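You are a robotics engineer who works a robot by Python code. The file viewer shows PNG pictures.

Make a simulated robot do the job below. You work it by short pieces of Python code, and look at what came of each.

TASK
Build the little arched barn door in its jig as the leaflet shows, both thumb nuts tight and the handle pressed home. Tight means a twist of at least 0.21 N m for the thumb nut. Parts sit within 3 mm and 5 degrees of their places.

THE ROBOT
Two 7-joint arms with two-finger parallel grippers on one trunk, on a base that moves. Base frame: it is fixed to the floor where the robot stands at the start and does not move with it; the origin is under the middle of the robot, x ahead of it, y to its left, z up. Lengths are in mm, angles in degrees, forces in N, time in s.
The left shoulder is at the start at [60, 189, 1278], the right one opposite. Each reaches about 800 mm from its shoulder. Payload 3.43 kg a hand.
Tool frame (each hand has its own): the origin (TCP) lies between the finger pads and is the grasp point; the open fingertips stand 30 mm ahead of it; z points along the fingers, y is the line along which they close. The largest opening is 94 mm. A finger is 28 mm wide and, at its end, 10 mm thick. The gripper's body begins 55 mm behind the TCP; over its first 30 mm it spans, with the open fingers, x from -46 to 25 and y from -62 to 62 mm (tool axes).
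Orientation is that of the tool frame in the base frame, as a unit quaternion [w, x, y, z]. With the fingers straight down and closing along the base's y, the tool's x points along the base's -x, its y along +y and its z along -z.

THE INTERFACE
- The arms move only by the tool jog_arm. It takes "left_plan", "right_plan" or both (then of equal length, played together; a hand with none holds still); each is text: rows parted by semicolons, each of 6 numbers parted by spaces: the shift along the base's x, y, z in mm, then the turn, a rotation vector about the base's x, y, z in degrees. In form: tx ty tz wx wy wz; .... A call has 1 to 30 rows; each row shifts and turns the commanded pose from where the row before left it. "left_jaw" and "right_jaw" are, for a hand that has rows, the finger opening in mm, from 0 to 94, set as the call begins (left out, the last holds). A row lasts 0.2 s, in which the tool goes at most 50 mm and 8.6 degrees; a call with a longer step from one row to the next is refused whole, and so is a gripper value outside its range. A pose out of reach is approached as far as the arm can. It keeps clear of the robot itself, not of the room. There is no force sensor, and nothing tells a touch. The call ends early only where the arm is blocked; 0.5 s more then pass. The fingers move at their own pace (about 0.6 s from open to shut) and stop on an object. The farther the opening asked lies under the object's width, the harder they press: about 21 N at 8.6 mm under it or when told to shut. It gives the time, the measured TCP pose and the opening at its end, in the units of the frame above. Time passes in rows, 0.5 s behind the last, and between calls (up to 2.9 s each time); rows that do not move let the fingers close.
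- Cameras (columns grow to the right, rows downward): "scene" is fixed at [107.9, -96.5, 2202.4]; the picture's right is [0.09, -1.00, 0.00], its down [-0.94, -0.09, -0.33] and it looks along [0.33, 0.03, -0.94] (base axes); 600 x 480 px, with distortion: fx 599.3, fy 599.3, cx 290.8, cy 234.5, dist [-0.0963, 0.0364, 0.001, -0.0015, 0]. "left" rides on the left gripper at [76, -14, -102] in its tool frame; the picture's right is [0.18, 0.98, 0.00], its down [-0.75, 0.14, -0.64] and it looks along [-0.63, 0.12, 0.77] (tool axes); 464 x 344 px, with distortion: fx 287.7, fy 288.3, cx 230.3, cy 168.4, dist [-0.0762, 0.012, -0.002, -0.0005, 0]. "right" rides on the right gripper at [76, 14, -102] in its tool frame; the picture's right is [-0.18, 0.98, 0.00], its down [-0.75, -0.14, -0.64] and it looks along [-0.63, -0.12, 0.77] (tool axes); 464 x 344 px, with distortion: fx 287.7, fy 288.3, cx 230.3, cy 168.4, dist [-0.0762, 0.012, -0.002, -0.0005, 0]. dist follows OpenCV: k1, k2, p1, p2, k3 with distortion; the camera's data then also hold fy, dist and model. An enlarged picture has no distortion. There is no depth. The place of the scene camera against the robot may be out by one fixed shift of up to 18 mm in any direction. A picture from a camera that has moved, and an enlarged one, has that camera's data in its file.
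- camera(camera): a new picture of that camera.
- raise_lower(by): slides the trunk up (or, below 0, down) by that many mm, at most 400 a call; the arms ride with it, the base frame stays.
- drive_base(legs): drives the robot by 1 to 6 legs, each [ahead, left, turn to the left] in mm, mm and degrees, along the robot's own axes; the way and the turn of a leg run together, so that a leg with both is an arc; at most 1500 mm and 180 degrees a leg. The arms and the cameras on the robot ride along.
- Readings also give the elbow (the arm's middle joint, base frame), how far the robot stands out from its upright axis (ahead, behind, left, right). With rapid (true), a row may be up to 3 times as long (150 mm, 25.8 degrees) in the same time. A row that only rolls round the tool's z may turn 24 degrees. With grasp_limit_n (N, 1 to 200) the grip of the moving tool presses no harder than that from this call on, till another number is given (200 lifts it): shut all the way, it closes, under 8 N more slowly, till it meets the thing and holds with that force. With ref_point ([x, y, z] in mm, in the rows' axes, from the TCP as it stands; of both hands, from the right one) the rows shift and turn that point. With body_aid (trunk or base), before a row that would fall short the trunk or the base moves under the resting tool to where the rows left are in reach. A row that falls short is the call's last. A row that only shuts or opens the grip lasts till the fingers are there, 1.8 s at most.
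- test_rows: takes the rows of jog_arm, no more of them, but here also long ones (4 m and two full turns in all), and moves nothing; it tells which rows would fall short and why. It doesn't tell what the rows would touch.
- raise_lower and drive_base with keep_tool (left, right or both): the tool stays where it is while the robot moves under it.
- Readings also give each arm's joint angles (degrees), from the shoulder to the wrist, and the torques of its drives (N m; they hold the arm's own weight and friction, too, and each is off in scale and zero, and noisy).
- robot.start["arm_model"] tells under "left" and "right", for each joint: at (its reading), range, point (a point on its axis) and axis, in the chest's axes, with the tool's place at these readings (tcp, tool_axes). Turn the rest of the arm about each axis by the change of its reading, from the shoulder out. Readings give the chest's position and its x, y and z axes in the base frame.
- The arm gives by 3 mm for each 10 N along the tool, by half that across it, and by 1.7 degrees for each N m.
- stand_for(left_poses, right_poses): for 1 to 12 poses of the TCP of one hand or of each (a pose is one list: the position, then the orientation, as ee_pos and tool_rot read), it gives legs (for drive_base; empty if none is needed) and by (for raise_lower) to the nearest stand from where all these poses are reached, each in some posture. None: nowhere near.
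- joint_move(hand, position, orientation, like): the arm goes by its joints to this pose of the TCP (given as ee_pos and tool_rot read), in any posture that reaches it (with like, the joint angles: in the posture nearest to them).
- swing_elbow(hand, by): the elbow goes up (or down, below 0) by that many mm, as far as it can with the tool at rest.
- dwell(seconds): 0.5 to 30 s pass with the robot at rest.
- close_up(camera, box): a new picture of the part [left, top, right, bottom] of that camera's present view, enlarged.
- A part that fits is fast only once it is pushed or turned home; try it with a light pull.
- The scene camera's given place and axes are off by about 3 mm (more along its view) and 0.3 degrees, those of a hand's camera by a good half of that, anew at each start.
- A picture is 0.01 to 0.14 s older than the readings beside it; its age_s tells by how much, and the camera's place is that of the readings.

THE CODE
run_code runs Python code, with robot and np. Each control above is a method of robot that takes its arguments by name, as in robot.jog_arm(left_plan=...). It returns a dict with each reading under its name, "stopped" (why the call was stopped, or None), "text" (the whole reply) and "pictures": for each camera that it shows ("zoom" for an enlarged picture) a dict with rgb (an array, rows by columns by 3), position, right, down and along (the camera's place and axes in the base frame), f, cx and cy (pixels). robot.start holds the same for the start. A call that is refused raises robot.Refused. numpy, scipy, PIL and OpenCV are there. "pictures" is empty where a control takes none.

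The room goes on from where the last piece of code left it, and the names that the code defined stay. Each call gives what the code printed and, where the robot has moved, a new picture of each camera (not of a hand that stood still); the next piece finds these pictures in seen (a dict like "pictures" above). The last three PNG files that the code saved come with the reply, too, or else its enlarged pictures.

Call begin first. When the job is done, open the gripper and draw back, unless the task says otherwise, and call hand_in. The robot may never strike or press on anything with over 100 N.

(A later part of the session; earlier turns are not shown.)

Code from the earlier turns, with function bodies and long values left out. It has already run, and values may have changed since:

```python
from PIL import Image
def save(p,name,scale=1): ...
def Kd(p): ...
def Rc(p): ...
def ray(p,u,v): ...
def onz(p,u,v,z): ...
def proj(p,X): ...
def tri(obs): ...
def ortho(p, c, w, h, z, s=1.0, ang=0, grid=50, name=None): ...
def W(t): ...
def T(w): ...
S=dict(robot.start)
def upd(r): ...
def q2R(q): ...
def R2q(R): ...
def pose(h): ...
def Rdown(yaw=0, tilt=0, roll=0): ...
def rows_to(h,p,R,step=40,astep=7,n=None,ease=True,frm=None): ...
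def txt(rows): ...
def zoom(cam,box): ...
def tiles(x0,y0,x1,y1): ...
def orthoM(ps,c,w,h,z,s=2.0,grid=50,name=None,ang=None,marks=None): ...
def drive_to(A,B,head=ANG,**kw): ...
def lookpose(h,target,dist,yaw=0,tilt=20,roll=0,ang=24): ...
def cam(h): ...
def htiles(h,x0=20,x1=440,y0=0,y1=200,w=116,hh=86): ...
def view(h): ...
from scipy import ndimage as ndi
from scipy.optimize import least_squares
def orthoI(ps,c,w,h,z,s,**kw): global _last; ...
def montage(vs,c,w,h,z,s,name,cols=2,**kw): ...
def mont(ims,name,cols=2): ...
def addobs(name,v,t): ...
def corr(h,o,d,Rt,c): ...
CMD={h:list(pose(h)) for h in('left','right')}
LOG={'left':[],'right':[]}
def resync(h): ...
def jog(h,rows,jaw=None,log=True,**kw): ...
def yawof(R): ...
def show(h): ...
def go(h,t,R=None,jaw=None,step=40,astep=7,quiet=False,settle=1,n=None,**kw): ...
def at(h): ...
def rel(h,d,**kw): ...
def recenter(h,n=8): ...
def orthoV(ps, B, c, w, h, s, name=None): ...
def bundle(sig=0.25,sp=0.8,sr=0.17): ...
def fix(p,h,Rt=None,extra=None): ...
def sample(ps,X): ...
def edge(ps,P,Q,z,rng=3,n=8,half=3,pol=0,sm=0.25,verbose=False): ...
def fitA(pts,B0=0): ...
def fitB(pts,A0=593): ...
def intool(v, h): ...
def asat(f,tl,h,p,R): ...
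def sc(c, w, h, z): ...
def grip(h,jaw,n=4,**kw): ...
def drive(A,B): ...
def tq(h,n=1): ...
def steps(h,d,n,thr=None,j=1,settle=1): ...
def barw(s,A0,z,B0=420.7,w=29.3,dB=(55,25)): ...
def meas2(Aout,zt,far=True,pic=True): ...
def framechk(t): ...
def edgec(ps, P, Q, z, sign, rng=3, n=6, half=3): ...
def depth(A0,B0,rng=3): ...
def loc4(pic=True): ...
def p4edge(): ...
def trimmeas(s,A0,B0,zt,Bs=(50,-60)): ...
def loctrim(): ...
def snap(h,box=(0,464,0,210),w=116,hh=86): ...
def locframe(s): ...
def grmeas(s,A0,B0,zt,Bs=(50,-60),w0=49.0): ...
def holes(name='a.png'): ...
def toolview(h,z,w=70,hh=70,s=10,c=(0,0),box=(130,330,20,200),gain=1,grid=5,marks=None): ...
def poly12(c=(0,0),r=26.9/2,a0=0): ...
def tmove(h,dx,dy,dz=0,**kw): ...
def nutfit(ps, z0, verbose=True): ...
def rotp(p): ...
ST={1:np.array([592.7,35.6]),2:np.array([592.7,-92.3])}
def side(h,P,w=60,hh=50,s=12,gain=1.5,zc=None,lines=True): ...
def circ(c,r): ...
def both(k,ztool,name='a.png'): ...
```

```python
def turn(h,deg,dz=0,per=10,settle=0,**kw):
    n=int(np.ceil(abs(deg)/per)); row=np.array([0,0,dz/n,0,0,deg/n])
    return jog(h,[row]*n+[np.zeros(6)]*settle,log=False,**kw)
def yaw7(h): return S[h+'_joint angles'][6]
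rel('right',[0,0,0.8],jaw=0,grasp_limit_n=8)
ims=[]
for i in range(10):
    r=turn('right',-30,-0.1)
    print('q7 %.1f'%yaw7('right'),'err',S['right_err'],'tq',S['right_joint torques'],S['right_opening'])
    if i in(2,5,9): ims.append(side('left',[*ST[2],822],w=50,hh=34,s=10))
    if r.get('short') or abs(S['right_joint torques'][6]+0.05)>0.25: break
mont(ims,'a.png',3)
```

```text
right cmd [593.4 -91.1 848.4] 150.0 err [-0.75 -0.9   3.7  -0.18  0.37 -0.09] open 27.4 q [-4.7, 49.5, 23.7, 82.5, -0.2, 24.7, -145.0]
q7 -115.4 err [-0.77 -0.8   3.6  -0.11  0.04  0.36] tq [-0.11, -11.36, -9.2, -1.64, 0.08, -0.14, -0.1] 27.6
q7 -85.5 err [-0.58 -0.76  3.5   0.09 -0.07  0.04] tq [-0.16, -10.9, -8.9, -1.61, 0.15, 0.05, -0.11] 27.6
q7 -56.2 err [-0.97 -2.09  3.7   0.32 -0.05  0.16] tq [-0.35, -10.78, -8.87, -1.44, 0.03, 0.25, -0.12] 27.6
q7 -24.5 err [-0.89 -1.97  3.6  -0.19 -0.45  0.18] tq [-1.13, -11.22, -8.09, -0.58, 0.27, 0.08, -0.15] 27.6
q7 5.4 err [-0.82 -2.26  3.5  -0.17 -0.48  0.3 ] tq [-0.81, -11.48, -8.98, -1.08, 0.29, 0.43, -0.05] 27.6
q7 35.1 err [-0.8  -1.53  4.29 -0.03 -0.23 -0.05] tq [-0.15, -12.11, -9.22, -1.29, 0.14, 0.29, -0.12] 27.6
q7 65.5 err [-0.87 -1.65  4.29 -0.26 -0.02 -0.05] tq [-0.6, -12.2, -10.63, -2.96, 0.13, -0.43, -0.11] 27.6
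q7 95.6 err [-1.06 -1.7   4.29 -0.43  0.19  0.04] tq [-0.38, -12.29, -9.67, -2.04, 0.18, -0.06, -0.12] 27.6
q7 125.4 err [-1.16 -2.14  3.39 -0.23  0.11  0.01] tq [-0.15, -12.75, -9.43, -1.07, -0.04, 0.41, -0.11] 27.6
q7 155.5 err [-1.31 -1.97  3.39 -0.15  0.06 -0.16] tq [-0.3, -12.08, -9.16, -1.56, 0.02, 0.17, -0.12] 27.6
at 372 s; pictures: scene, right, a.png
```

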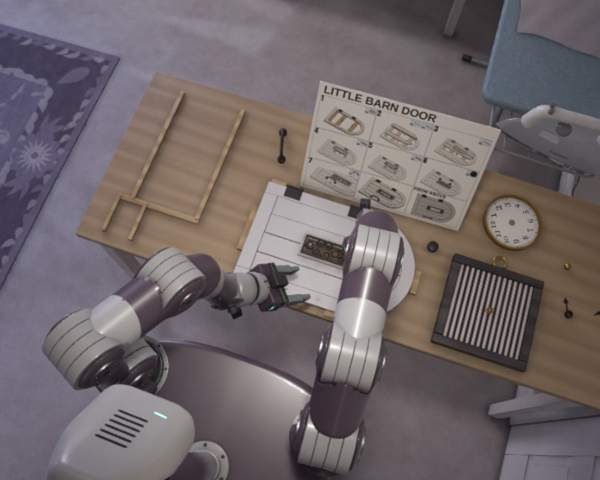

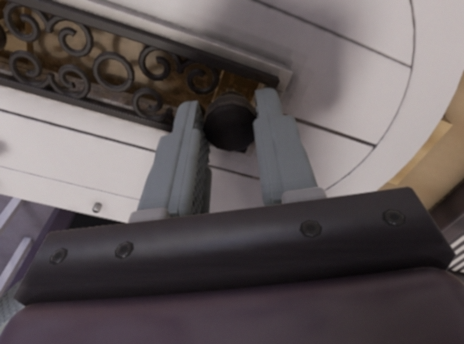

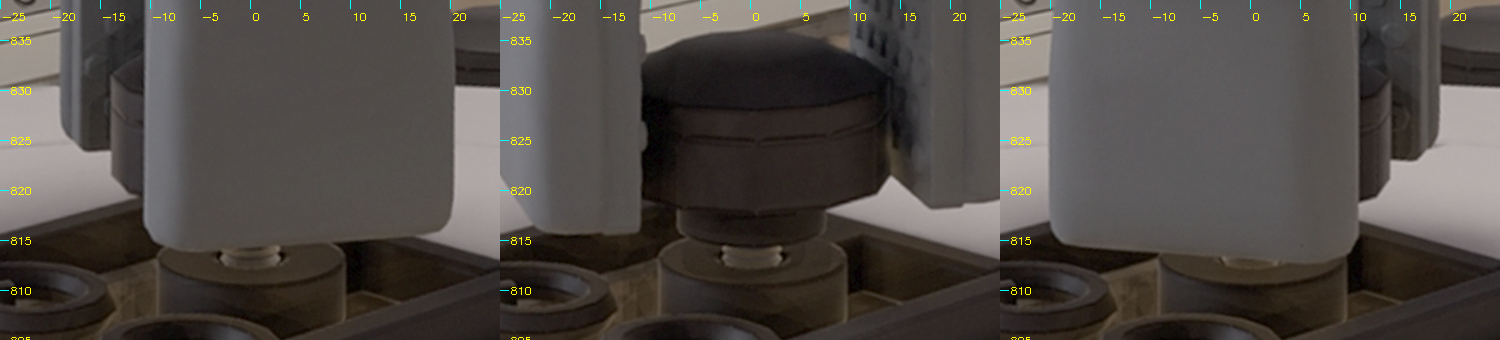

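```python
def rewind(k,deg=300):
    grip('right',38,3)
    turn('right',deg,per=20,settle=2); show('right')
    return side('left',[*ST[k],822],w=50,hh=34,s=10)
def stroke(k,n=10,d=30,lim=0.13,base=-0.11,force=8):
    grip('right',0,7,grasp_limit_n=force)
    for i in range(n):
        r=turn('right',-d,-1.25*d/360)
        print('  q7 %.1f'%yaw7('right'),'err',S['right_err'],'tq',S['right_joint torques'],S['right_opening'])
        if r.get('short') or abs(S['right_joint torques'][6]-base)>lim or S['right_opening']>27.95: return i+1,True
    return n,False
rel('right',[0,0,2.0])
a=rewind(2)
im,ps=toolview('right',20,gain=1.7,marks=[poly12()],s=7,w=60,hh=48.6)
print(stroke(2))
b=side('left',[*ST[2],822],w=50,hh=34,s=10)
Image.fromarray(np.hstack([a,im,b])).save('a.png')
```

```text
right cmd [593.4  -91.1  849.41] -150.0 err [-1.4  -1.99  1.39 -0.3   0.13 -0.16] open 27.6 q [-4.8, 48.0, 26.3, 81.4, -0.7, 24.2, 155.5]
right cmd [593.4  -91.1  849.41] -150.0 err [-2.47 -1.43  2.79 -0.19  0.17 -0.05] open 37.7 q [-4.8, 48.0, 26.2, 81.3, -0.5, 24.6, 155.4]
right cmd [593.4  -91.1  849.41] 150.0 err [-2.52 -1.65  2.59  0.03  0.23  0.06] open 37.7 q [-4.6, 47.3, 27.7, 80.0, 0.5, 25.1, -145.9]
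right cmd [593.4  -91.1  849.41] 150.0 err [-2.01 -1.63  2.79  0.18  0.44  0.16] open 27.5 q [-4.6, 47.4, 27.6, 79.9, 0.5, 25.3, -145.9]
  q7 -115.3 err [-2.2  -1.67  2.8   0.15  0.06 -0.05] tq [-0.15, -12.89, -10.41, -1.72, -0.01, 0.4, -0.16] 27.5
  q7 -85.6 err [-2.32 -1.6   2.8   0.18 -0.14  0.04] tq [0.1, -12.18, -8.71, -0.27, 0.0, 0.96, -0.05] 27.5
  q7 -55.3 err [-2.54 -1.55  2.8  -0.05 -0.32 -0.25] tq [0.11, -12.2, -8.64, -0.29, 0.06, 1.0, -0.07] 27.5
  q7 -24.8 err [-2.45 -1.53  2.81 -0.17 -0.19 -0.16] tq [0.69, -12.81, -9.98, -1.71, -0.09, 0.47, -0.09] 27.5
  q7 5.5 err [-2.47 -1.43  2.81 -0.21 -0.14 -0.04] tq [0.04, -12.89, -9.93, -1.67, 0.07, 0.34, -0.13] 27.5
  q7 35.5 err [-0.43 -0.93  3.42 -0.23  0.03 -0.09] tq [-0.16, -12.93, -9.93, -1.76, 0.06, 0.4, -0.1] 27.5
  q7 65.4 err [-0.33 -0.9   3.52 -0.21  0.09 -0.14] tq [-0.17, -14.46, -12.22, -3.74, 0.12, -0.4, -0.11] 27.5
  q7 94.9 err [-0.21 -0.98  3.63 -0.04  0.32 -0.12] tq [-0.34, -14.23, -12.43, -4.46, 0.02, -0.9, -0.11] 27.6
  q7 124.9 err [-0.21 -0.98  3.63 -0.02  0.41 -0.1 ] tq [-0.37, -13.7, -12.32, -4.17, 0.04, -0.57, -0.05] 27.2
  q7 155.3 err [-0.14 -0.86  3.74 -0.09  0.21 -0.28] tq [-0.23, -13.36, -11.25, -2.94, 0.01, -0.08, -0.09] 27.2
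(10, False)
at 389 s; pictures: scene, a.png
```

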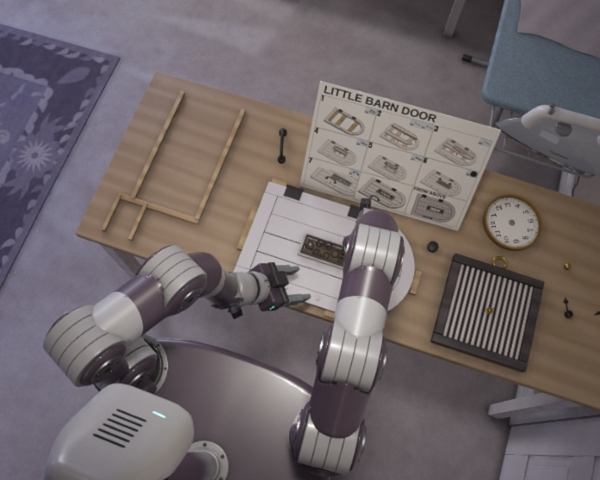

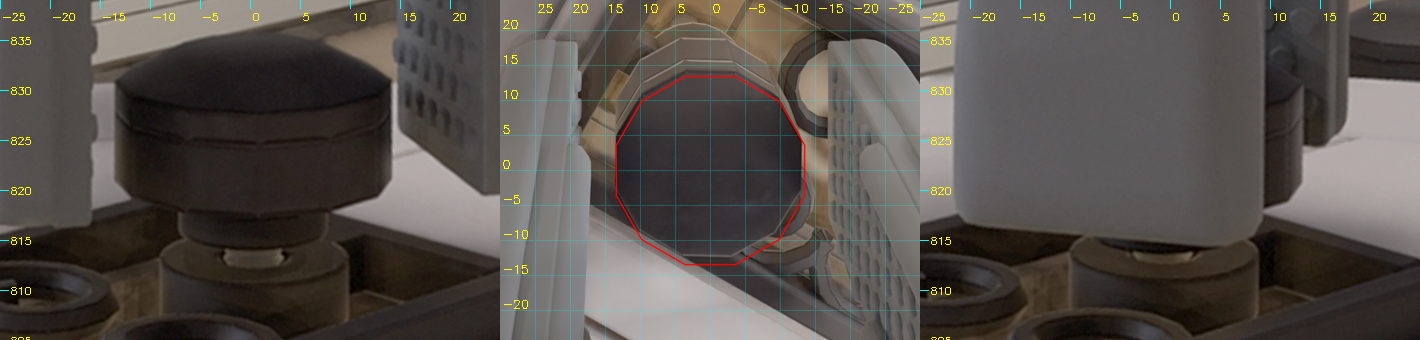

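```python
def stroke(k,n=10,d=30,lim=0.11,base=-0.10,force=8):
    grip('right',0,7,grasp_limit_n=force); log=[]
    for i in range(n):
        r=turn('right',-d,-1.0*d/360); log.append((round(yaw7('right')),S['right_joint torques'][6],S['right_opening']))
        if r.get('short') or abs(S['right_joint torques'][6]-base)>lim or S['right_opening']>27.95: print(log); return i+1,True
    print(log); return n,False
ims=[]
for j in range(2):
    ims.append(rewind(2))
    n,hit=stroke(2); print(n,hit)
    if hit: break
if not hit: ims.append(rewind(2))
else: ims.append(side('left',[*ST[2],822],w=50,hh=34,s=10))
mont(ims,'a.png',3)
```

```text
right cmd [593.4  -91.1  848.36] -150.0 err [-1.74 -0.22  3.04 -0.13  0.32 -0.05] open 38.2 q [-4.8, 48.5, 27.7, 79.5, -0.2, 24.5, 155.1]
right cmd [593.4  -91.1  848.36] 150.0 err [-1.54 -0.58  3.54 -0.13 -0.1   0.31] open 38.2 q [-4.8, 47.8, 28.8, 78.9, -0.2, 24.3, -145.3]
right cmd [593.4  -91.1  848.36] 150.0 err [-0.87 -2.48  4.04 -0.   -0.    0.16] open 27.2 q [-4.7, 47.8, 28.8, 78.9, -0.1, 24.5, -145.3]
[(-115, -0.11, 27.2), (-85, -0.11, 27.2), (-55, -0.11, 27.4), (-25, -0.1, 27.3), (5, -0.09, 27.3), (35, -0.07, 27.3), (65, -0.08, 27.3), (95, -0.08, 27.3), (125, -0.08, 27.1), (155, -0.16, 27.1)]
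10 False
right cmd [593.4  -91.1  847.52] -150.0 err [-0.24 -1.29  5.18 -0.17  0.42  0.06] open 38.3 q [-4.7, 47.7, 29.8, 77.4, -0.2, 25.4, 154.9]
right cmd [593.4  -91.1  847.52] 150.0 err [-1.35 -0.54  3.48 -0.02 -0.11  0.42] open 38.3 q [-4.7, 48.8, 29.3, 78.0, 0.2, 23.8, -145.8]
right cmd [593.4  -91.1  847.52] 150.0 err [-1.06 -0.88  3.08  0.24  0.08  0.06] open 27.6 q [-4.7, 49.1, 29.1, 77.7, 0.3, 24.1, -145.5]
[(-116, -0.1, 27.6), (-86, -0.06, 27.6), (-56, -0.09, 27.6), (-25, -0.11, 27.6), (5, -0.09, 27.6), (35, -0.1, 27.6), (65, -0.08, 27.6), (95, -0.12, 27.6), (125, -0.08, 27.6), (155, -0.08, 27.6)]
10 False
right cmd [593.4  -91.1  846.68] -150.0 err [ 0.42 -1.44  5.12  0.19  0.45 -0.16] open 37.9 q [-4.7, 48.9, 29.7, 76.9, 0.2, 24.9, 154.6]
right cmd [593.4  -91.1  846.68] 150.0 err [-1.24 -3.08  5.42  0.29  0.42  0.16] open 37.9 q [-4.5, 48.4, 30.8, 76.2, 0.5, 25.0, -146.1]
at 427 s; pictures: scene, right, a.png
```

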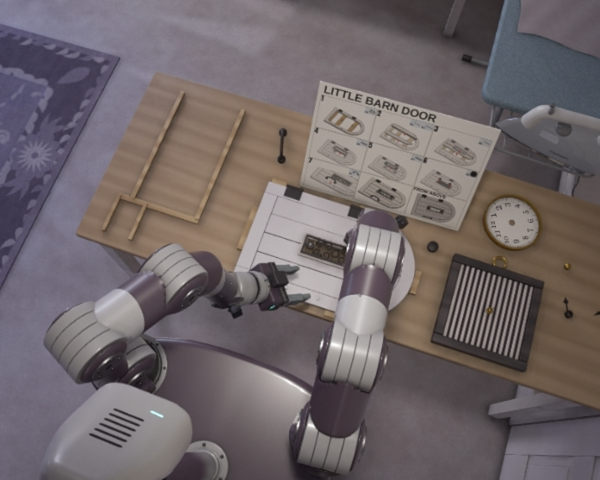

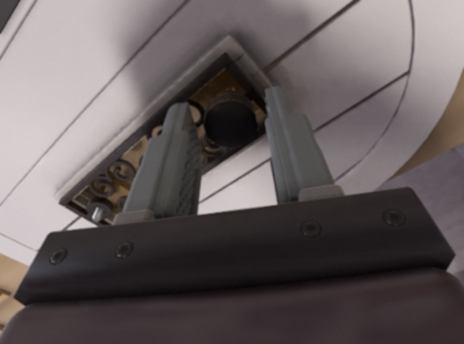

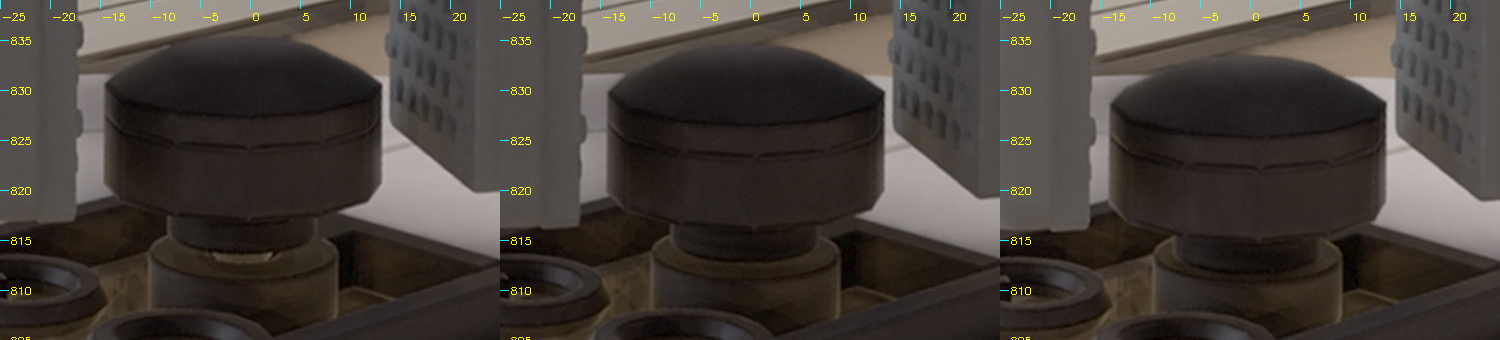

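```python
im,ps=toolview('right',20,gain=1.7,marks=[poly12()],s=8,w=60,hh=60)
n,hit=stroke(2,n=30,d=10,lim=0.10); print(n,hit); show('right')
print([tq('right',2)[6] for _ in range(3)])
im2,ps=toolview('right',20,gain=1.7,marks=[poly12()],s=8,w=60,hh=60)
mont([im,im2],'a.png',2)
```

```text
right cmd [593.4  -91.1  846.68] 150.0 err [-1.43 -3.13  5.52 -0.08  0.24  0.16] open 27.2 q [-4.7, 48.1, 30.9, 76.4, 0.0, 24.5, -145.4]
[(-135, -0.1, 27.2), (-126, -0.09, 27.2), (-116, -0.05, 27.2), (-106, -0.1, 27.2), (-96, -0.05, 27.2), (-86, -0.08, 27.2), (-76, -0.11, 27.2), (-66, -0.06, 27.2), (-56, -0.11, 27.2), (-46, -0.09, 27.2), (-35, -0.04, 27.2), (-25, -0.09, 27.2), (-16, -0.06, 27.2), (-5, -0.08, 27.2), (5, -0.07, 27.2), (15, -0.08, 27.3), (24, -0.01, 27.3), (35, -0.06, 27.3), (45, -0.07, 27.3), (55, 0.01, 27.1)]
20 True
right cmd [593.4  -91.1  846.12] -50.0 err [-2.44 -0.29  6.68  0.    0.    0.1 ] open 27.1 q [-4.8, 47.9, 31.1, 76.6, 0.1, 24.4, 54.7]
[np.float64(-0.05), np.float64(-0.09), np.float64(-0.085)]
at 442 s; pictures: scene, right, a.png
```

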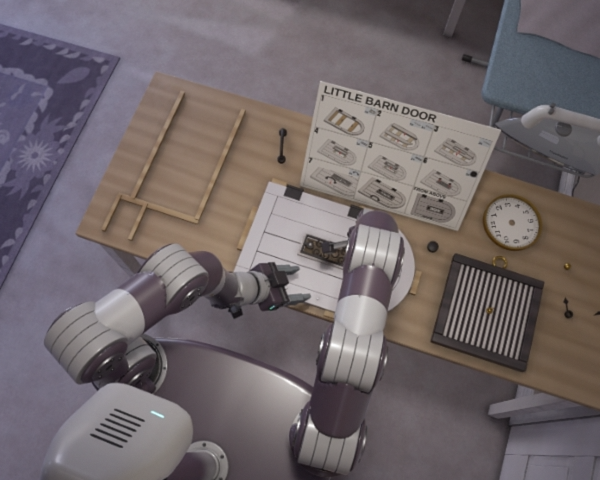

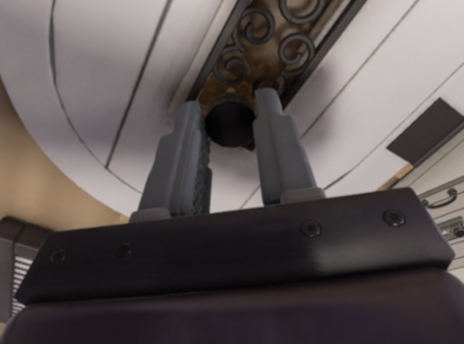

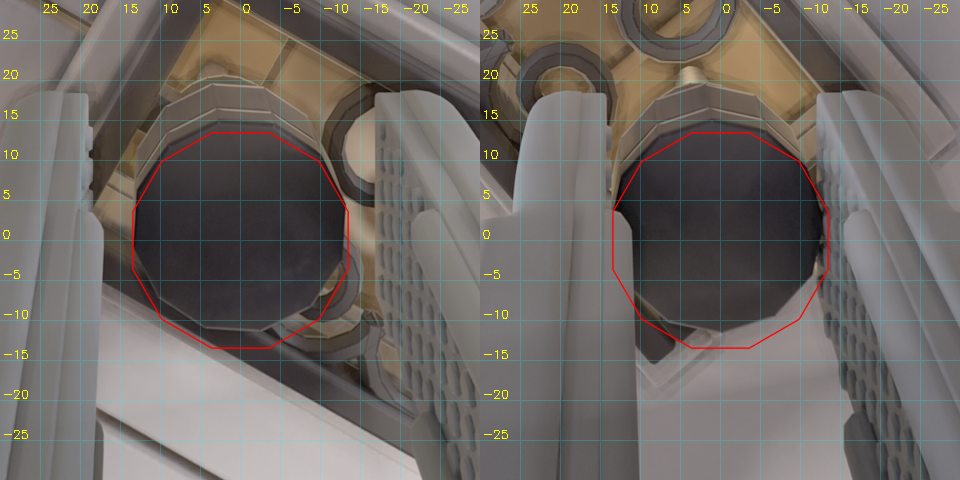

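```python
def nutfit2(ps,z0,verbose=True,c0=(0,0)):
    # fit the 12-gon's top outline on its far half (silhouette); returns centre, top z, phase
    rp=[rotp(p) for p in ps]; pts=[]; rs=np.arange(9.5,17.5,0.05)
    for a in np.radians(np.arange(92,269,3.0)):
        X=np.stack([c0[0]+rs*np.cos(a),c0[1]+rs*np.sin(a),np.full(len(rs),z0)],-1)
        pr=sample(rp,X).sum(1)
        if np.isnan(pr).any(): continue
        g=ndi.gaussian_filter1d(pr,3,order=1,mode='nearest'); i=np.argmax(g>0.55*g.max()); i+=np.argmax(g[i:i+8]); pts.append(X[i,:2])
    pts=np.array(pts)
    def res(x):
        d=pts-x[:2]; a=np.degrees(np.arctan2(d[:,1],d[:,0]))-x[3]; a=(a+15)%30-15
        return np.linalg.norm(d,axis=1)*np.cos(np.radians(a))-x[2]
    best=min((least_squares(res,[c0[0],c0[1],13.4,p0],loss='cauchy',f_scale=0.08) for p0 in range(-15,15,5)),key=lambda s:s.cost)
    x=best.x; k=13.45/x[2]; cx=75.5+(x[0]-75.5)*k; cy=13.8+(x[1]-13.8)*k; cz=(z0+102)*k-102; ph=(x[3]+15)%30-15
    if verbose: print('nut top z %.1f centre %.2f %.2f phase %.1f  (median resid %.2f)'%(cz,cx,cy,ph,np.median(abs(res(x)))))
    nutfit2.x=x
    return cx,cy,cz,ph
def nutlook(z0=20,s=8):
    im,ps=toolview('right',z0,gain=1.7,s=s,w=60,hh=60,box=(180,280,70,170)); r=nutfit2(ps,z0); x=nutfit2.x
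    im=orthoI(ps,(0,0),60,60,z0,s,grid=5,ang=0,marks=[poly12(x[:2],x[2],x[3])]); return r,im
grip('right',38,3)
turn('right',170,per=20,settle=2)
rel('right',[0,0,-5],step=2,settle=2)
r,im=nutlook(); 
Image.fromarray(np.hstack([im,side('left',[*ST[2],822],w=60,hh=40,s=12)])).save('a.png')
```

```text
right cmd [593.4  -91.1  846.12] -50.0 err [-1.98 -0.07  6.68  0.07  0.22 -0.  ] open 38.1 q [-4.8, 48.0, 31.0, 76.4, 0.2, 24.6, 54.6]
right cmd [593.4  -91.1  841.12] 120.0 err [-0.81  0.21  5.68  0.36 -0.03 -0.21] open 38.1 q [-4.7, 48.3, 31.8, 75.7, 0.8, 24.1, -115.9]
nut top z 20.0 centre 0.99 0.02 phase 7.0  (median resid 0.07)
at 447 s; pictures: scene, right, a.png
```

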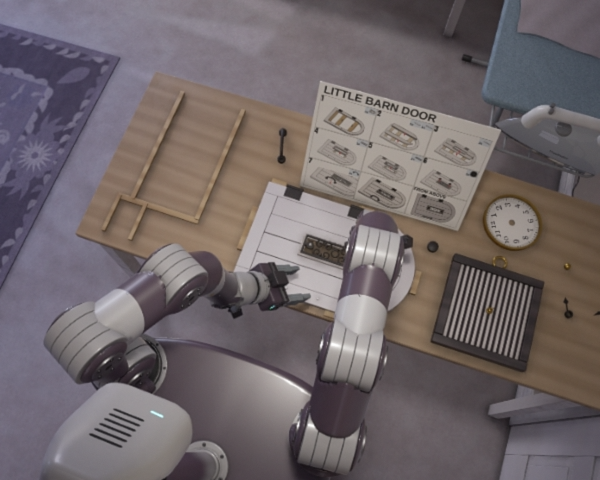

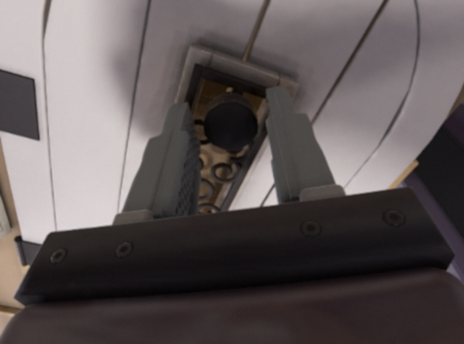

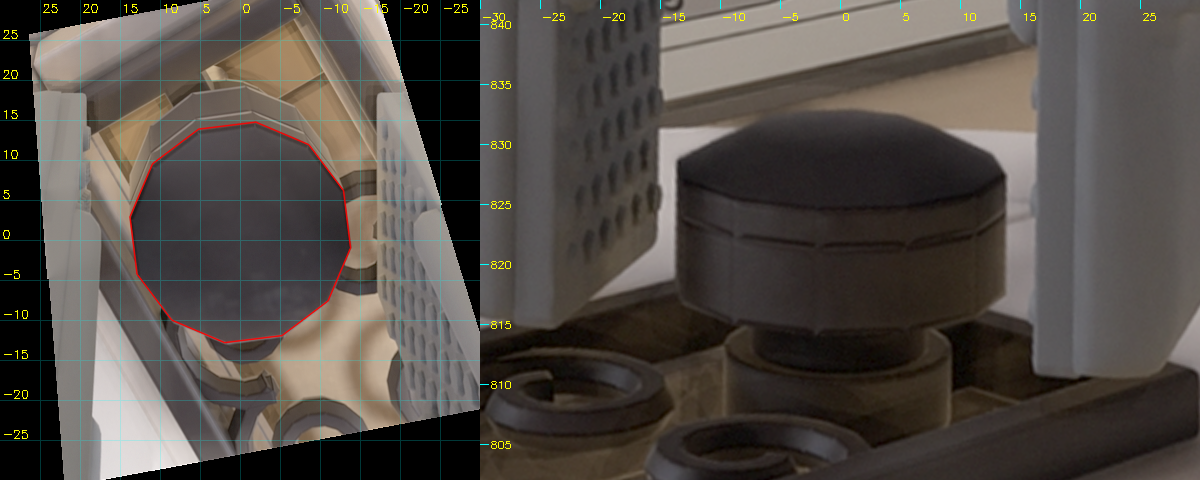

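```python
tmove('right',0.8,0,0); turn('right',-7,settle=1)
print('free torque',np.mean([tq('right',2)[6] for _ in range(4)]))
grip('right',0,6,grasp_limit_n=200)
r,im=nutlook(); print('gripped torque',np.mean([tq('right',2)[6] for _ in range(3)]))
for i in range(10):
    turn('right',-5); t7=S['right_joint torques'][6]
    print('q7 %.1f'%yaw7('right'),'t7',t7,'open',S['right_opening'],'err',S['right_err'][3:],end=' ');r,im=nutlook()
    if t7>0.28: break
Image.fromarray(im).save('a.png')
```

```text
right cmd [593.8  -91.8  841.12] 120.0 err [-0.45 -1.38  4.38  0.26  0.02 -0.21] open 38.1 q [-4.5, 48.7, 31.7, 75.3, 0.8, 24.2, -116.1]
free torque -0.11374999999999999
right cmd [593.8  -91.8  841.12] 113.0 err [-0.62 -1.11  5.08  0.26  0.26 -0.07] open 27.1 q [-4.5, 48.8, 31.6, 75.2, 0.8, 24.5, -109.1]
nut top z 18.6 centre -0.49 -0.15 phase 0.3  (median resid 0.07)
gripped torque -0.10833333333333332
q7 -104.6 t7 -0.03 open 27.1 err [0.31 0.09 0.31] nut top z 19.5 centre -1.13 -0.33 phase 0.0  (median resid 0.09)
q7 -99.4 t7 -0.08 open 27.1 err [0.22 0.14 0.53] nut top z 19.9 centre -1.51 -0.40 phase 0.4  (median resid 0.06)
q7 -94.1 t7 -0.02 open 27.1 err [0.29 0.22 0.26] nut top z 19.3 centre -1.11 -0.26 phase 0.5  (median resid 0.09)
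q7 -89.2 t7 -0.05 open 27.1 err [0.32 0.05 0.3 ] nut top z 30.4 centre -10.06 -2.77 phase 1.8  (median resid 0.19)
q7 -84.4 t7 0.01 open 27.1 err [0.32 0.03 0.32] nut top z 30.5 centre -10.15 -2.77 phase 1.7  (median resid 0.23)
q7 -79.3 t7 0.01 open 27.1 err [0.32 0.02 0.07] nut top z 30.4 centre -10.31 -2.77 phase 1.1  (median resid 0.21)
q7 -74.5 t7 0.01 open 27.1 err [0.32 0.17 0.12] nut top z 30.4 centre -10.31 -2.77 phase 1.3  (median resid 0.16)
q7 -69.6 t7 0.04 open 27.1 err [ 0.32 -0.01  0.44] nut top z 30.4 centre -10.30 -2.77 phase 1.0  (median resid 0.20)
q7 -64.4 t7 0.02 open 27.1 err [ 0.31 -0.18  0.11] nut top z 30.3 centre -10.78 -2.78 phase 1.7  (median resid 0.33)
q7 -60.0 t7 0.0 open 27.1 err [ 0.39 -0.13  0.39] nut top z 29.9 centre -10.42 -2.41 phase -6.9  (median resid 0.39)
at 459 s; pictures: scene, right, a.png
```

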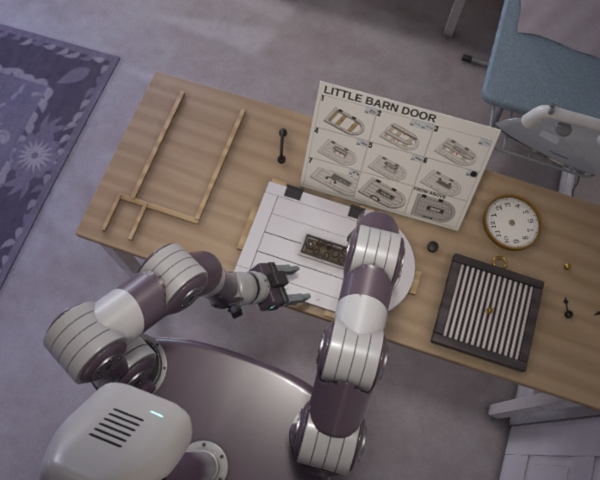

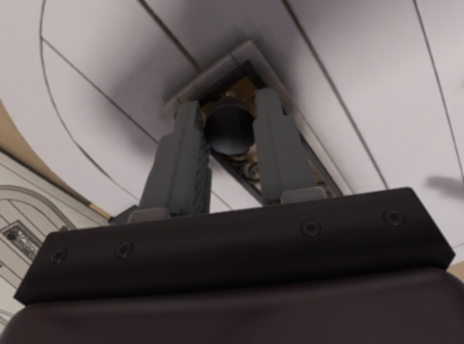

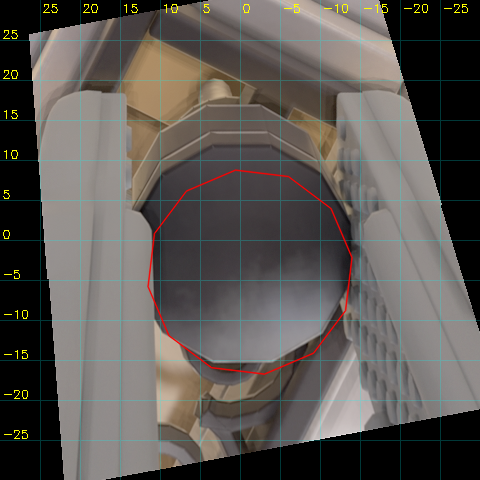

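```python
def nutimg(s=5):
    im,ps=toolview('right',19.5,gain=1.7,s=s,w=44,hh=44,box=(185,275,75,165),grid=0); return im
ims=[]
for i in range(12):
    turn('right',-5); t7=S['right_joint torques'][6]; t7b=tq('right',2)[6]
    print('q7 %.1f'%yaw7('right'),'t7',t7,'%.3f'%t7b,'open',S['right_opening'],'err',S['right_err'])
    ims.append(nutimg())
    if t7b>0.22: break
mont(ims,'a.png',6)
```

```text
q7 -53.8 t7 -0.01 -0.005 open 27.1 err [-1.3  -2.51  4.38  0.03  0.16  0.16]
q7 -48.7 t7 0.03 -0.020 open 27.1 err [-1.3  -2.51  4.38 -0.06  0.1   0.37]
q7 -43.5 t7 0.02 0.010 open 27.1 err [-1.54 -2.37  4.38  0.14  0.22  0.15]
q7 -38.8 t7 0.06 -0.025 open 27.1 err [-2.07 -2.29  4.48 -0.    0.    0.28]
q7 -34.0 t7 -0.01 -0.065 open 27.1 err [-2.07 -2.29  4.48  0.15 -0.05  0.34]
q7 -28.7 t7 0.03 -0.005 open 27.1 err [-1.9  -2.15  4.48  0.16  0.2   0.19]
q7 -24.3 t7 -0.01 -0.015 open 27.2 err [-1.64 -1.98  4.48  0.3  -0.13  0.33]
q7 -18.8 t7 0.05 0.015 open 27.2 err [-1.44 -1.93  4.38  0.33 -0.25  0.14]
q7 -13.8 t7 0.05 0.020 open 27.2 err [-1.61 -2.08  4.48  0.17 -0.19  0.32]
q7 -8.5 t7 0.02 0.010 open 26.8 err [-1.81 -2.12  4.68  0.05 -0.22  0.28]
q7 -3.2 t7 0.02 0.010 open 26.7 err [-0.88 -0.87  4.08 -0.11 -0.02  0.35]
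q7 2.1 t7 0.06 -0.025 open 26.6 err [-0.9  -0.77  4.08 -0.11 -0.02  0.18]
at 472 s; pictures: scene, right, a.png
```

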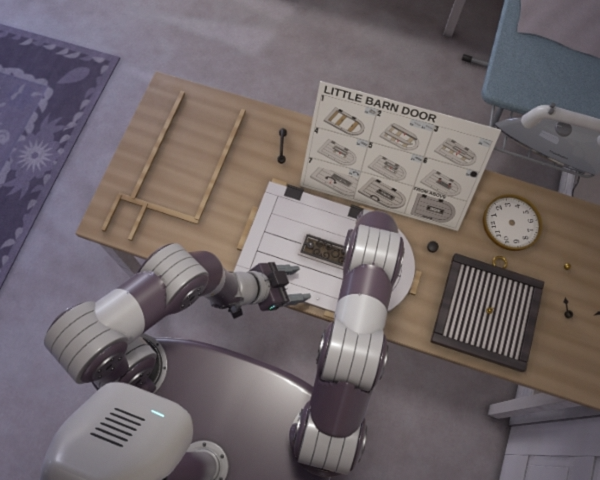

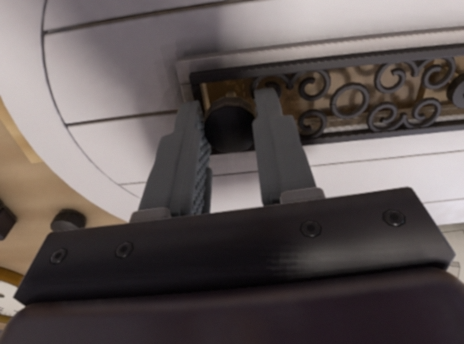

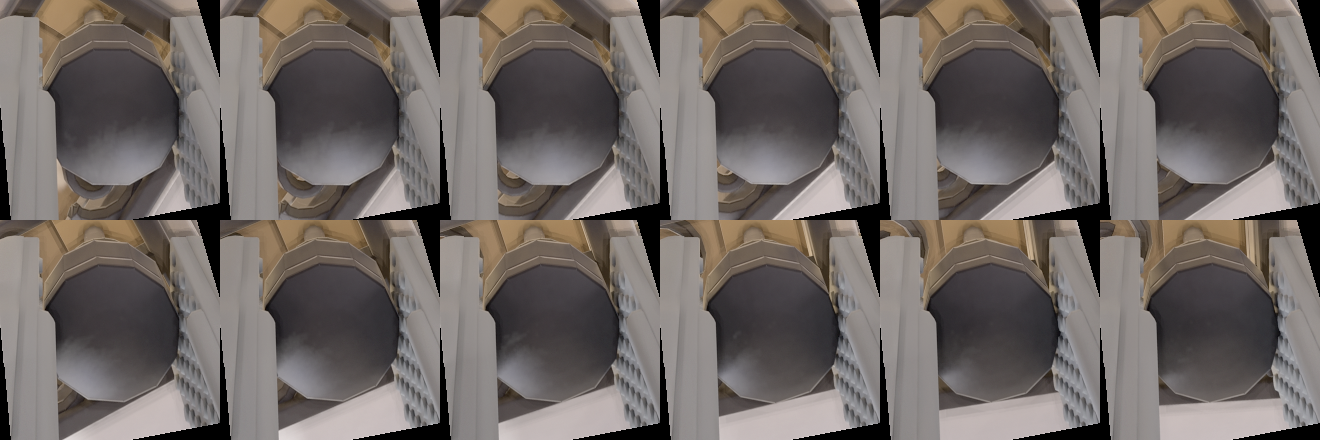

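```python
def phase(z0=22.5,show_=False,c0=(-1,0)):
    im,ps=toolview('right',z0,gain=1.7,s=5,w=44,hh=44,box=(190,270,80,160),grid=0)
    rp=[rotp(p) for p in ps]; angs=np.arange(-52,53,2.0); rs=np.arange(10.5,17,0.05)
    X=np.stack([c0[0]+rs[None]*np.cos(np.radians(angs))[:,None],c0[1]+rs[None]*np.sin(np.radians(angs))[:,None],np.full((len(angs),len(rs)),z0)],-1)
    G=np.nan_to_num(sample(rp,X).sum(-1)); ridge=-ndi.gaussian_filter1d(G,3,axis=1,order=2,mode='nearest'); ridge=np.clip(ridge,0,np.percentile(ridge,99))
    best=(-1,)
    for ph in np.arange(-15,15,0.5):
        base=13.45/np.cos(np.radians((angs-ph+15)%30-15))
        for dx in np.arange(-1.5,2.6,0.1):
            for dy in np.arange(-0.8,0.81,0.2):
                r=base+dx*np.cos(np.radians(angs))+dy*np.sin(np.radians(angs))
                sc_=ndi.map_coordinates(ridge,[np.arange(len(angs)),(r-rs[0])/0.05],order=1).sum()
                if sc_>best[0]: best=(sc_,ph,dx+c0[0],dy+c0[1])
    im=orthoI(ps,(0,0),44,44,z0,5,grid=0,ang=0,marks=[poly12(best[2:],13.45,best[1])[[9,10,11,0,1,2]]+[0,0]])
    return best[1],best[2:],im
p0,c,im=phase(); ims=[im]; print(p0,c)
def tighten(n,d=20,per=10):
    global p0
    for i in range(n):
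        if yaw7('right')+d>168: print('wrist at end'); break
        turn('right',-d,per=per); t7=S['right_joint torques'][6]
        p,c,im=phase(); ims.append(im); slip=(p0-p+4)%30-4; p0=p
        print('q7 %.1f t7 %.2f open %.1f phase %.1f slip %.1f followed %.1f'%(yaw7('right'),t7,S['right_opening'],p,slip,d-slip),np.round(c,1),S['right_err'])
tighten(5)
mont(ims,'a.png',6)
```

```text
13.5 (np.float64(-0.4999999999999982), np.float64(-2.220446049250313e-16))
q7 21.9 t7 0.11 open 26.6 phase 13.0 slip 0.5 followed 19.5 [-0.8 -0. ] [-1.1  -0.82  4.08 -0.23  0.12  0.25]
q7 42.0 t7 0.14 open 26.6 phase 12.5 slip 0.5 followed 19.5 [-0.8 -0. ] [-1.22 -0.74  3.98 -0.13 -0.09  0.28]
q7 61.9 t7 0.10 open 26.6 phase 10.0 slip 2.5 followed 17.5 [-0.4 -0. ] [-1.03 -1.11  3.88 -0.21  0.08  0.07]
q7 81.3 t7 0.07 open 26.6 phase 7.5 slip 2.5 followed 17.5 [-0.3 -0. ] [ 0.52 -1.14  4.98 -0.1   0.06  0.36]
q7 101.4 t7 0.06 open 27.0 phase -0.5 slip 8.0 followed 12.0 [-0.3 -0. ] [ 0.36 -0.87  5.48 -0.01  0.16  0.17]
at 476 s; pictures: scene, right, a.png
```

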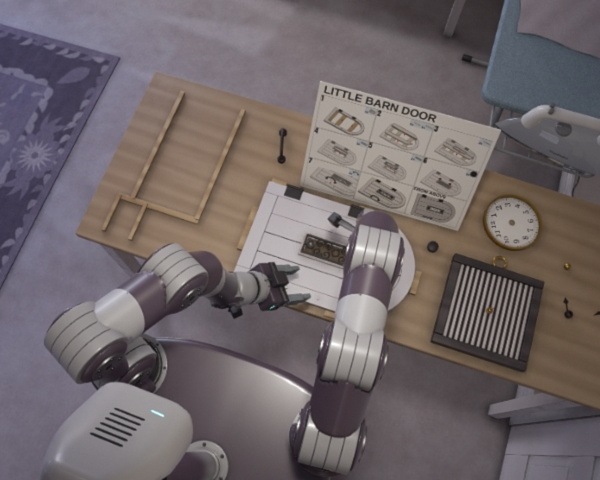

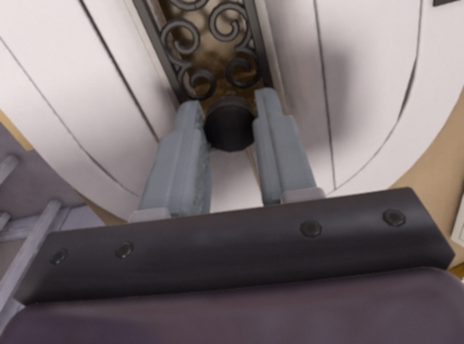

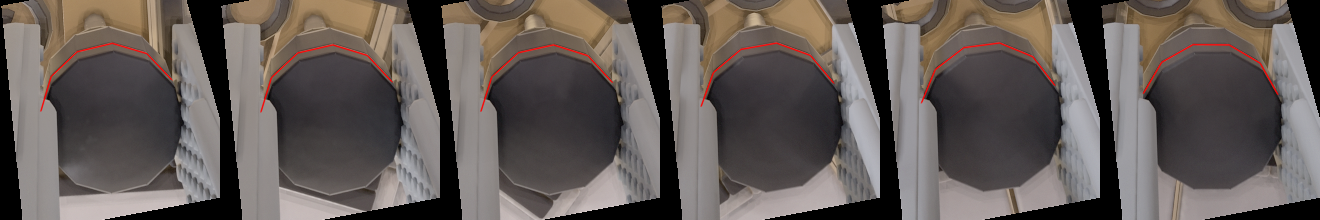

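```python
grip('right',38,3)
turn('right',195,per=20,settle=1)
rel('right',[0,0,-1.0],settle=2)
r,im=nutlook(); p0,c,im=phase(); print(p0,c)
dphi=(p0-15+15)%30-15
tmove('right',r[0]*0.8,r[1]*0.8,0); turn('right',-dphi if abs(dphi)>0.5 else -0.5,settle=1)
print('free torque',np.mean([tq('right',2)[6] for _ in range(4)]))
grip('right',0,6)
p0,c,im=phase(); ims=[im]; print(p0,c)
tighten(4,d=12,per=12)
mont(ims,'a.png',5)
```

```text
right cmd [593.8  -91.8  841.12] -97.0 err [-1.02 -0.28  7.48 -0.02  0.32  0.17] open 37.7 q [-4.6, 48.6, 31.7, 75.1, 0.1, 24.7, 101.5]
right cmd [593.8  -91.8  840.12] 98.0 err [-0.67 -1.74  6.78  0.41 -0.    0.01] open 37.7 q [-4.4, 48.3, 32.4, 75.0, 0.9, 24.2, -94.4]
nut top z 19.8 centre -0.74 -1.01 phase 12.6  (median resid 0.10)
11.0 (np.float64(-0.8999999999999986), np.float64(-0.8))
right cmd [594.52 -91.1  840.12] 98.0 err [-1.4  -1.93  6.78  0.41 -0.    0.01] open 37.7 q [-4.5, 48.4, 32.3, 74.9, 0.9, 24.3, -94.2]
free torque -0.11
right cmd [594.52 -91.1  840.12] 102.0 err [-0.14 -0.79  6.08 -0.06 -0.1   0.07] open 27.1 q [-4.8, 48.4, 32.3, 74.9, -0.2, 24.3, -97.1]
-12.5 (np.float64(0.3000000000000025), np.float64(-2.220446049250313e-16))
q7 -85.7 t7 0.22 open 27.1 phase 7.5 slip 10.0 followed 2.0 [-0.1 -0. ] [-0.58 -1.52  6.58 -0.16 -0.02  0.62]
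q7 -73.6 t7 0.00 open 27.1 phase -3.0 slip 10.5 followed 1.5 [-0.4 -0. ] [-0.6  -1.83  6.48  0.   -0.16  0.27]
q7 -62.0 t7 0.05 open 27.6 phase -14.5 slip 11.5 followed 0.5 [-0.4 -0. ] [-0.51 -1.81  6.28  0.01  0.16  0.47]
q7 -49.9 t7 -0.01 open 27.1 phase 3.5 slip 12.0 followed 0.0 [-0.3 -0. ] [-0.52 -0.06  5.88  0.16 -0.03  0.35]
at 488 s; pictures: scene, right, a.png
```

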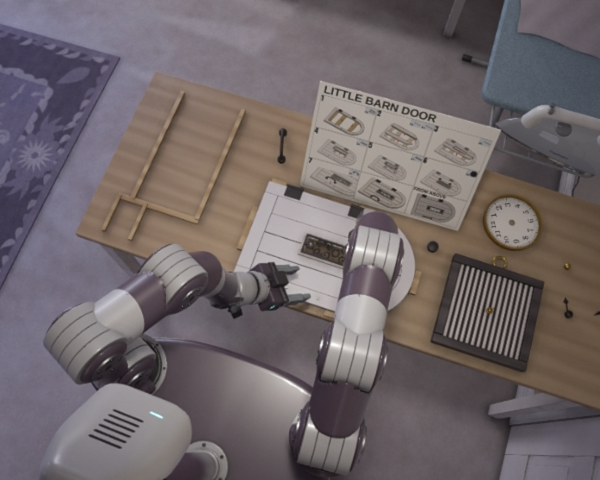

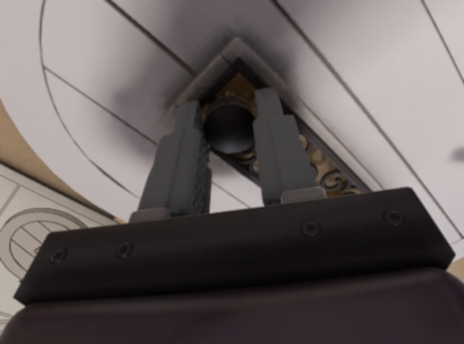

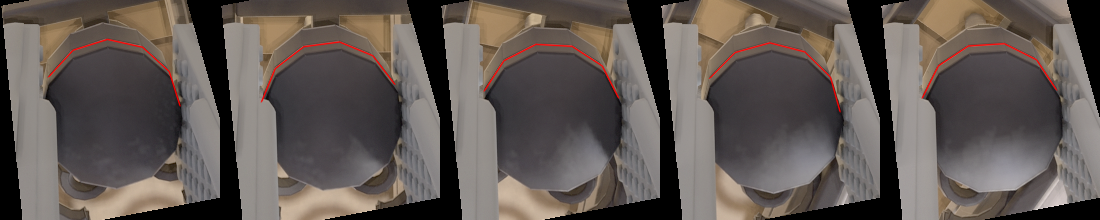

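```python
ims=[]
L=[]
for i in range(16):
    turn('right',-3.75); L.append(S['right_joint torques'][6])
    if i%4==3:
        p,c,im=phase(); ims.append(im); print('phase',p,'slip',(p0-p+4)%30-4,'of 15'); p0=p
print(np.array(L)+0.11)
mont(ims,'a.png',4)
```

```text
phase -10.0 slip 13.5 of 15
phase 6.0 slip 14.0 of 15
phase -8.0 slip 14.0 of 15
phase 8.0 slip 14.0 of 15
[0.18 0.24 0.14 0.24 0.22 0.28 0.2  0.22 0.18 0.15 0.16 0.14 0.09 0.17 0.26 0.32]
at 497 s; pictures: scene, right, a.png
```

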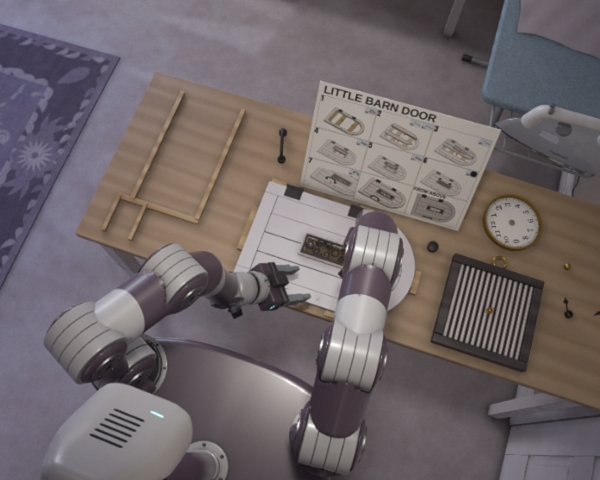

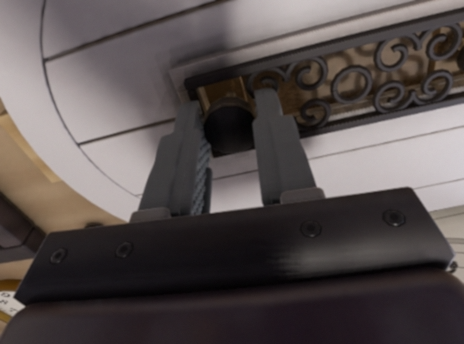

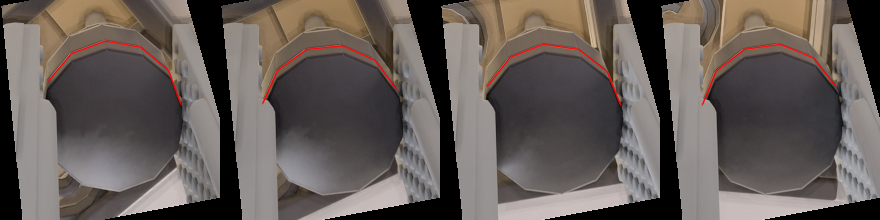

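```python
grip('right',42,3)
rel('right',[0,0,20],step=7); rel('right',[0,0,35],step=15)
go('right',[640,-200,900],Rdown(0),step=20)
go('right',[680,-253.3,890],step=20,settle=2)
LOG['right'][:]=LOG['right'][-2:]; recenter('right',2)
print(robot.test_rows(right_plan=txt(rows_to('right',W([695,-253.3,812]),Rdown(0),frm=CMD['right'])))['text'])
go('right',[695,-253.3,880],Rdown(0),step=10)
go('right',[695,-253.3,835],step=10,settle=2)
im,ps=toolview('right',40.5,gain=1.7,marks=[poly12()],s=9); r=nutfit2(ps,40.5)
Image.fromarray(im).save('a.png')
```

```text
right cmd [594.52 -91.1  840.12] -6.0 err [-1.38 -0.79  4.88 -0.22 -0.13  0.15] open 41.6 q [-4.9, 48.7, 32.4, 74.6, -0.6, 24.2, 11.3]
right cmd [594.52 -91.1  860.12] -6.0 err [-0.67 -1.13  4.88 -0.22 -0.13  0.15] open 41.6 q [-4.9, 45.3, 32.1, 76.7, -0.6, 25.7, 11.3]
right cmd [594.52 -91.1  895.12] -6.0 err [-1.25 -0.45  5.88 -0.21 -0.24  0.15] open 41.6 q [-4.9, 39.8, 31.4, 80.0, -0.5, 28.5, 11.2]
right cmd [ 640. -200.  900.] -0.0 err [-1.54 -1.73  6.1   0.01 -0.11 -0.16] open 41.6 q [9.0, 48.5, 25.0, 68.6, 0.0, 37.7, -8.9]
right cmd [ 680.  -253.3  890. ] -0.0 err [-1.5  -0.97  5.3   0.01 -0.11 -0.16] open 41.6 q [14.1, 61.6, 17.1, 54.0, 0.0, 47.0, -13.9]
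recentred [-1.52 -1.35  5.7   0.01 -0.11 -0.16]
every row is in reach
right cmd [ 695.  -253.3  880. ] 0.0 err [ 1.6   1.63 -0.1  -0.   -0.   -0.16] open 41.6 q [13.3, 68.6, 13.7, 47.3, -0.1, 50.3, -13.2]
right cmd [ 695.  -253.3  835. ] 0.0 err [-0.3   0.55 -0.5   0.01 -0.11 -0.16] open 41.6 q [13.5, 76.2, 12.7, 42.5, 0.0, 48.5, -13.3]
nut top z 40.6 centre -0.68 -0.42 phase -0.5  (median resid 0.03)
at 506 s; pictures: scene, right, a.png
```

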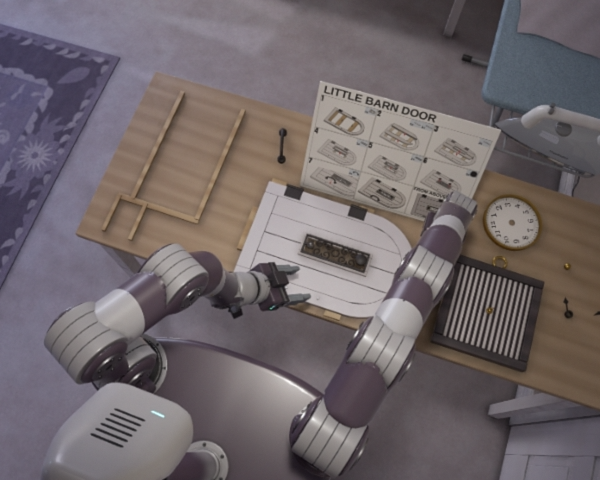

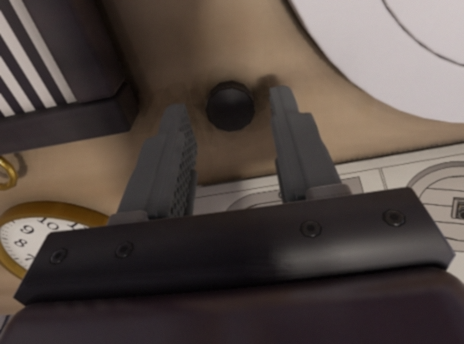

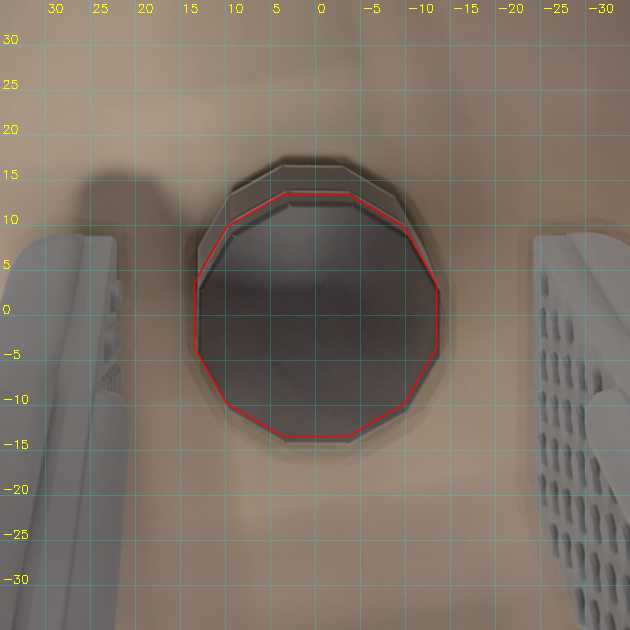

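```python
tmove('right',r[0],r[1],-20.5,step=4,settle=2)
for i in range(4):
    r,im=nutlook()
    if abs(r[0])<0.4 and abs(r[1])<0.8 and abs(r[2]-20)<1: break
    tmove('right',r[0]*0.8,r[1]*0.8,-(r[2]-20)*0.8,settle=2)
grip('right',0,6)
rel('right',[0,0,15],step=5); rel('right',[0,0,60],step=15)
im3,ps=toolview('right',20,gain=1.7,marks=[poly12()],s=8,w=60,hh=60)
mont([im,im3],'a.png',2)
for yaw,dist in [(-50,320),(-40,300),(-30,290),(-65,320)]:
    t,R=lookpose('left',[*ST[1],820],dist,yaw,-44,ang=30); t=t+[0,0,6]
    print(yaw,t,robot.test_rows(left_plan=txt(rows_to('left',W(t),R,frm=CMD['left'])))['text'])
```

```text
right cmd [ 695.68 -253.71  814.5 ] 0.0 err [-0.59 -1.   -1.7   0.01 -0.11 -0.16] open 41.6 q [13.5, 80.9, 11.2, 39.1, 0.0, 48.7, -13.3]
nut top z 20.2 centre 0.08 -0.20 phase -0.5  (median resid 0.01)
right cmd [ 695.68 -253.71  814.5 ] 0.0 err [-0.81 -0.95 -1.9  -0.11 -0.01  0.18] open 26.9 q [13.5, 81.0, 11.2, 39.0, 0.0, 48.8, -13.7]
right cmd [ 695.68 -253.71  829.5 ] 0.0 err [ 0.48  0.08  0.8  -0.11 -0.01  0.18] open 26.9 q [13.5, 77.5, 12.1, 41.4, 0.0, 48.8, -13.7]
right cmd [ 695.68 -253.71  889.5 ] 0.0 err [ 2.9  -0.14 -0.5  -0.11 -0.01  0.18] open 26.9 q [13.5, 67.9, 13.3, 47.4, 0.0, 51.3, -13.7]
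-50 [465.21 164.69 893.27] every row is in reach
-40 [460.55 129.66 887.78] left hand would fall short: row 1, 3 (row 1: joint 3, 7 at its end (1 is at the shoulder); short by 21.0 mm and 3.0 degrees; another posture of the arm reaches the last pose; with body_aid the robot looks for a place from which the rows are in reach)
-30 [454.96 101.27 885.03] left hand would fall short: row 1, 2, 3 (row 1: joint 3, 7 at its end (1 is at the shoulder); short by 22.0 mm and 7.0 degrees; another posture of the arm reaches the last pose; with body_aid the robot looks for a place from which the rows are in reach)
-65 [502.97 193.29 893.27] every row is in reach
at 511 s; pictures: scene, right, a.png
```

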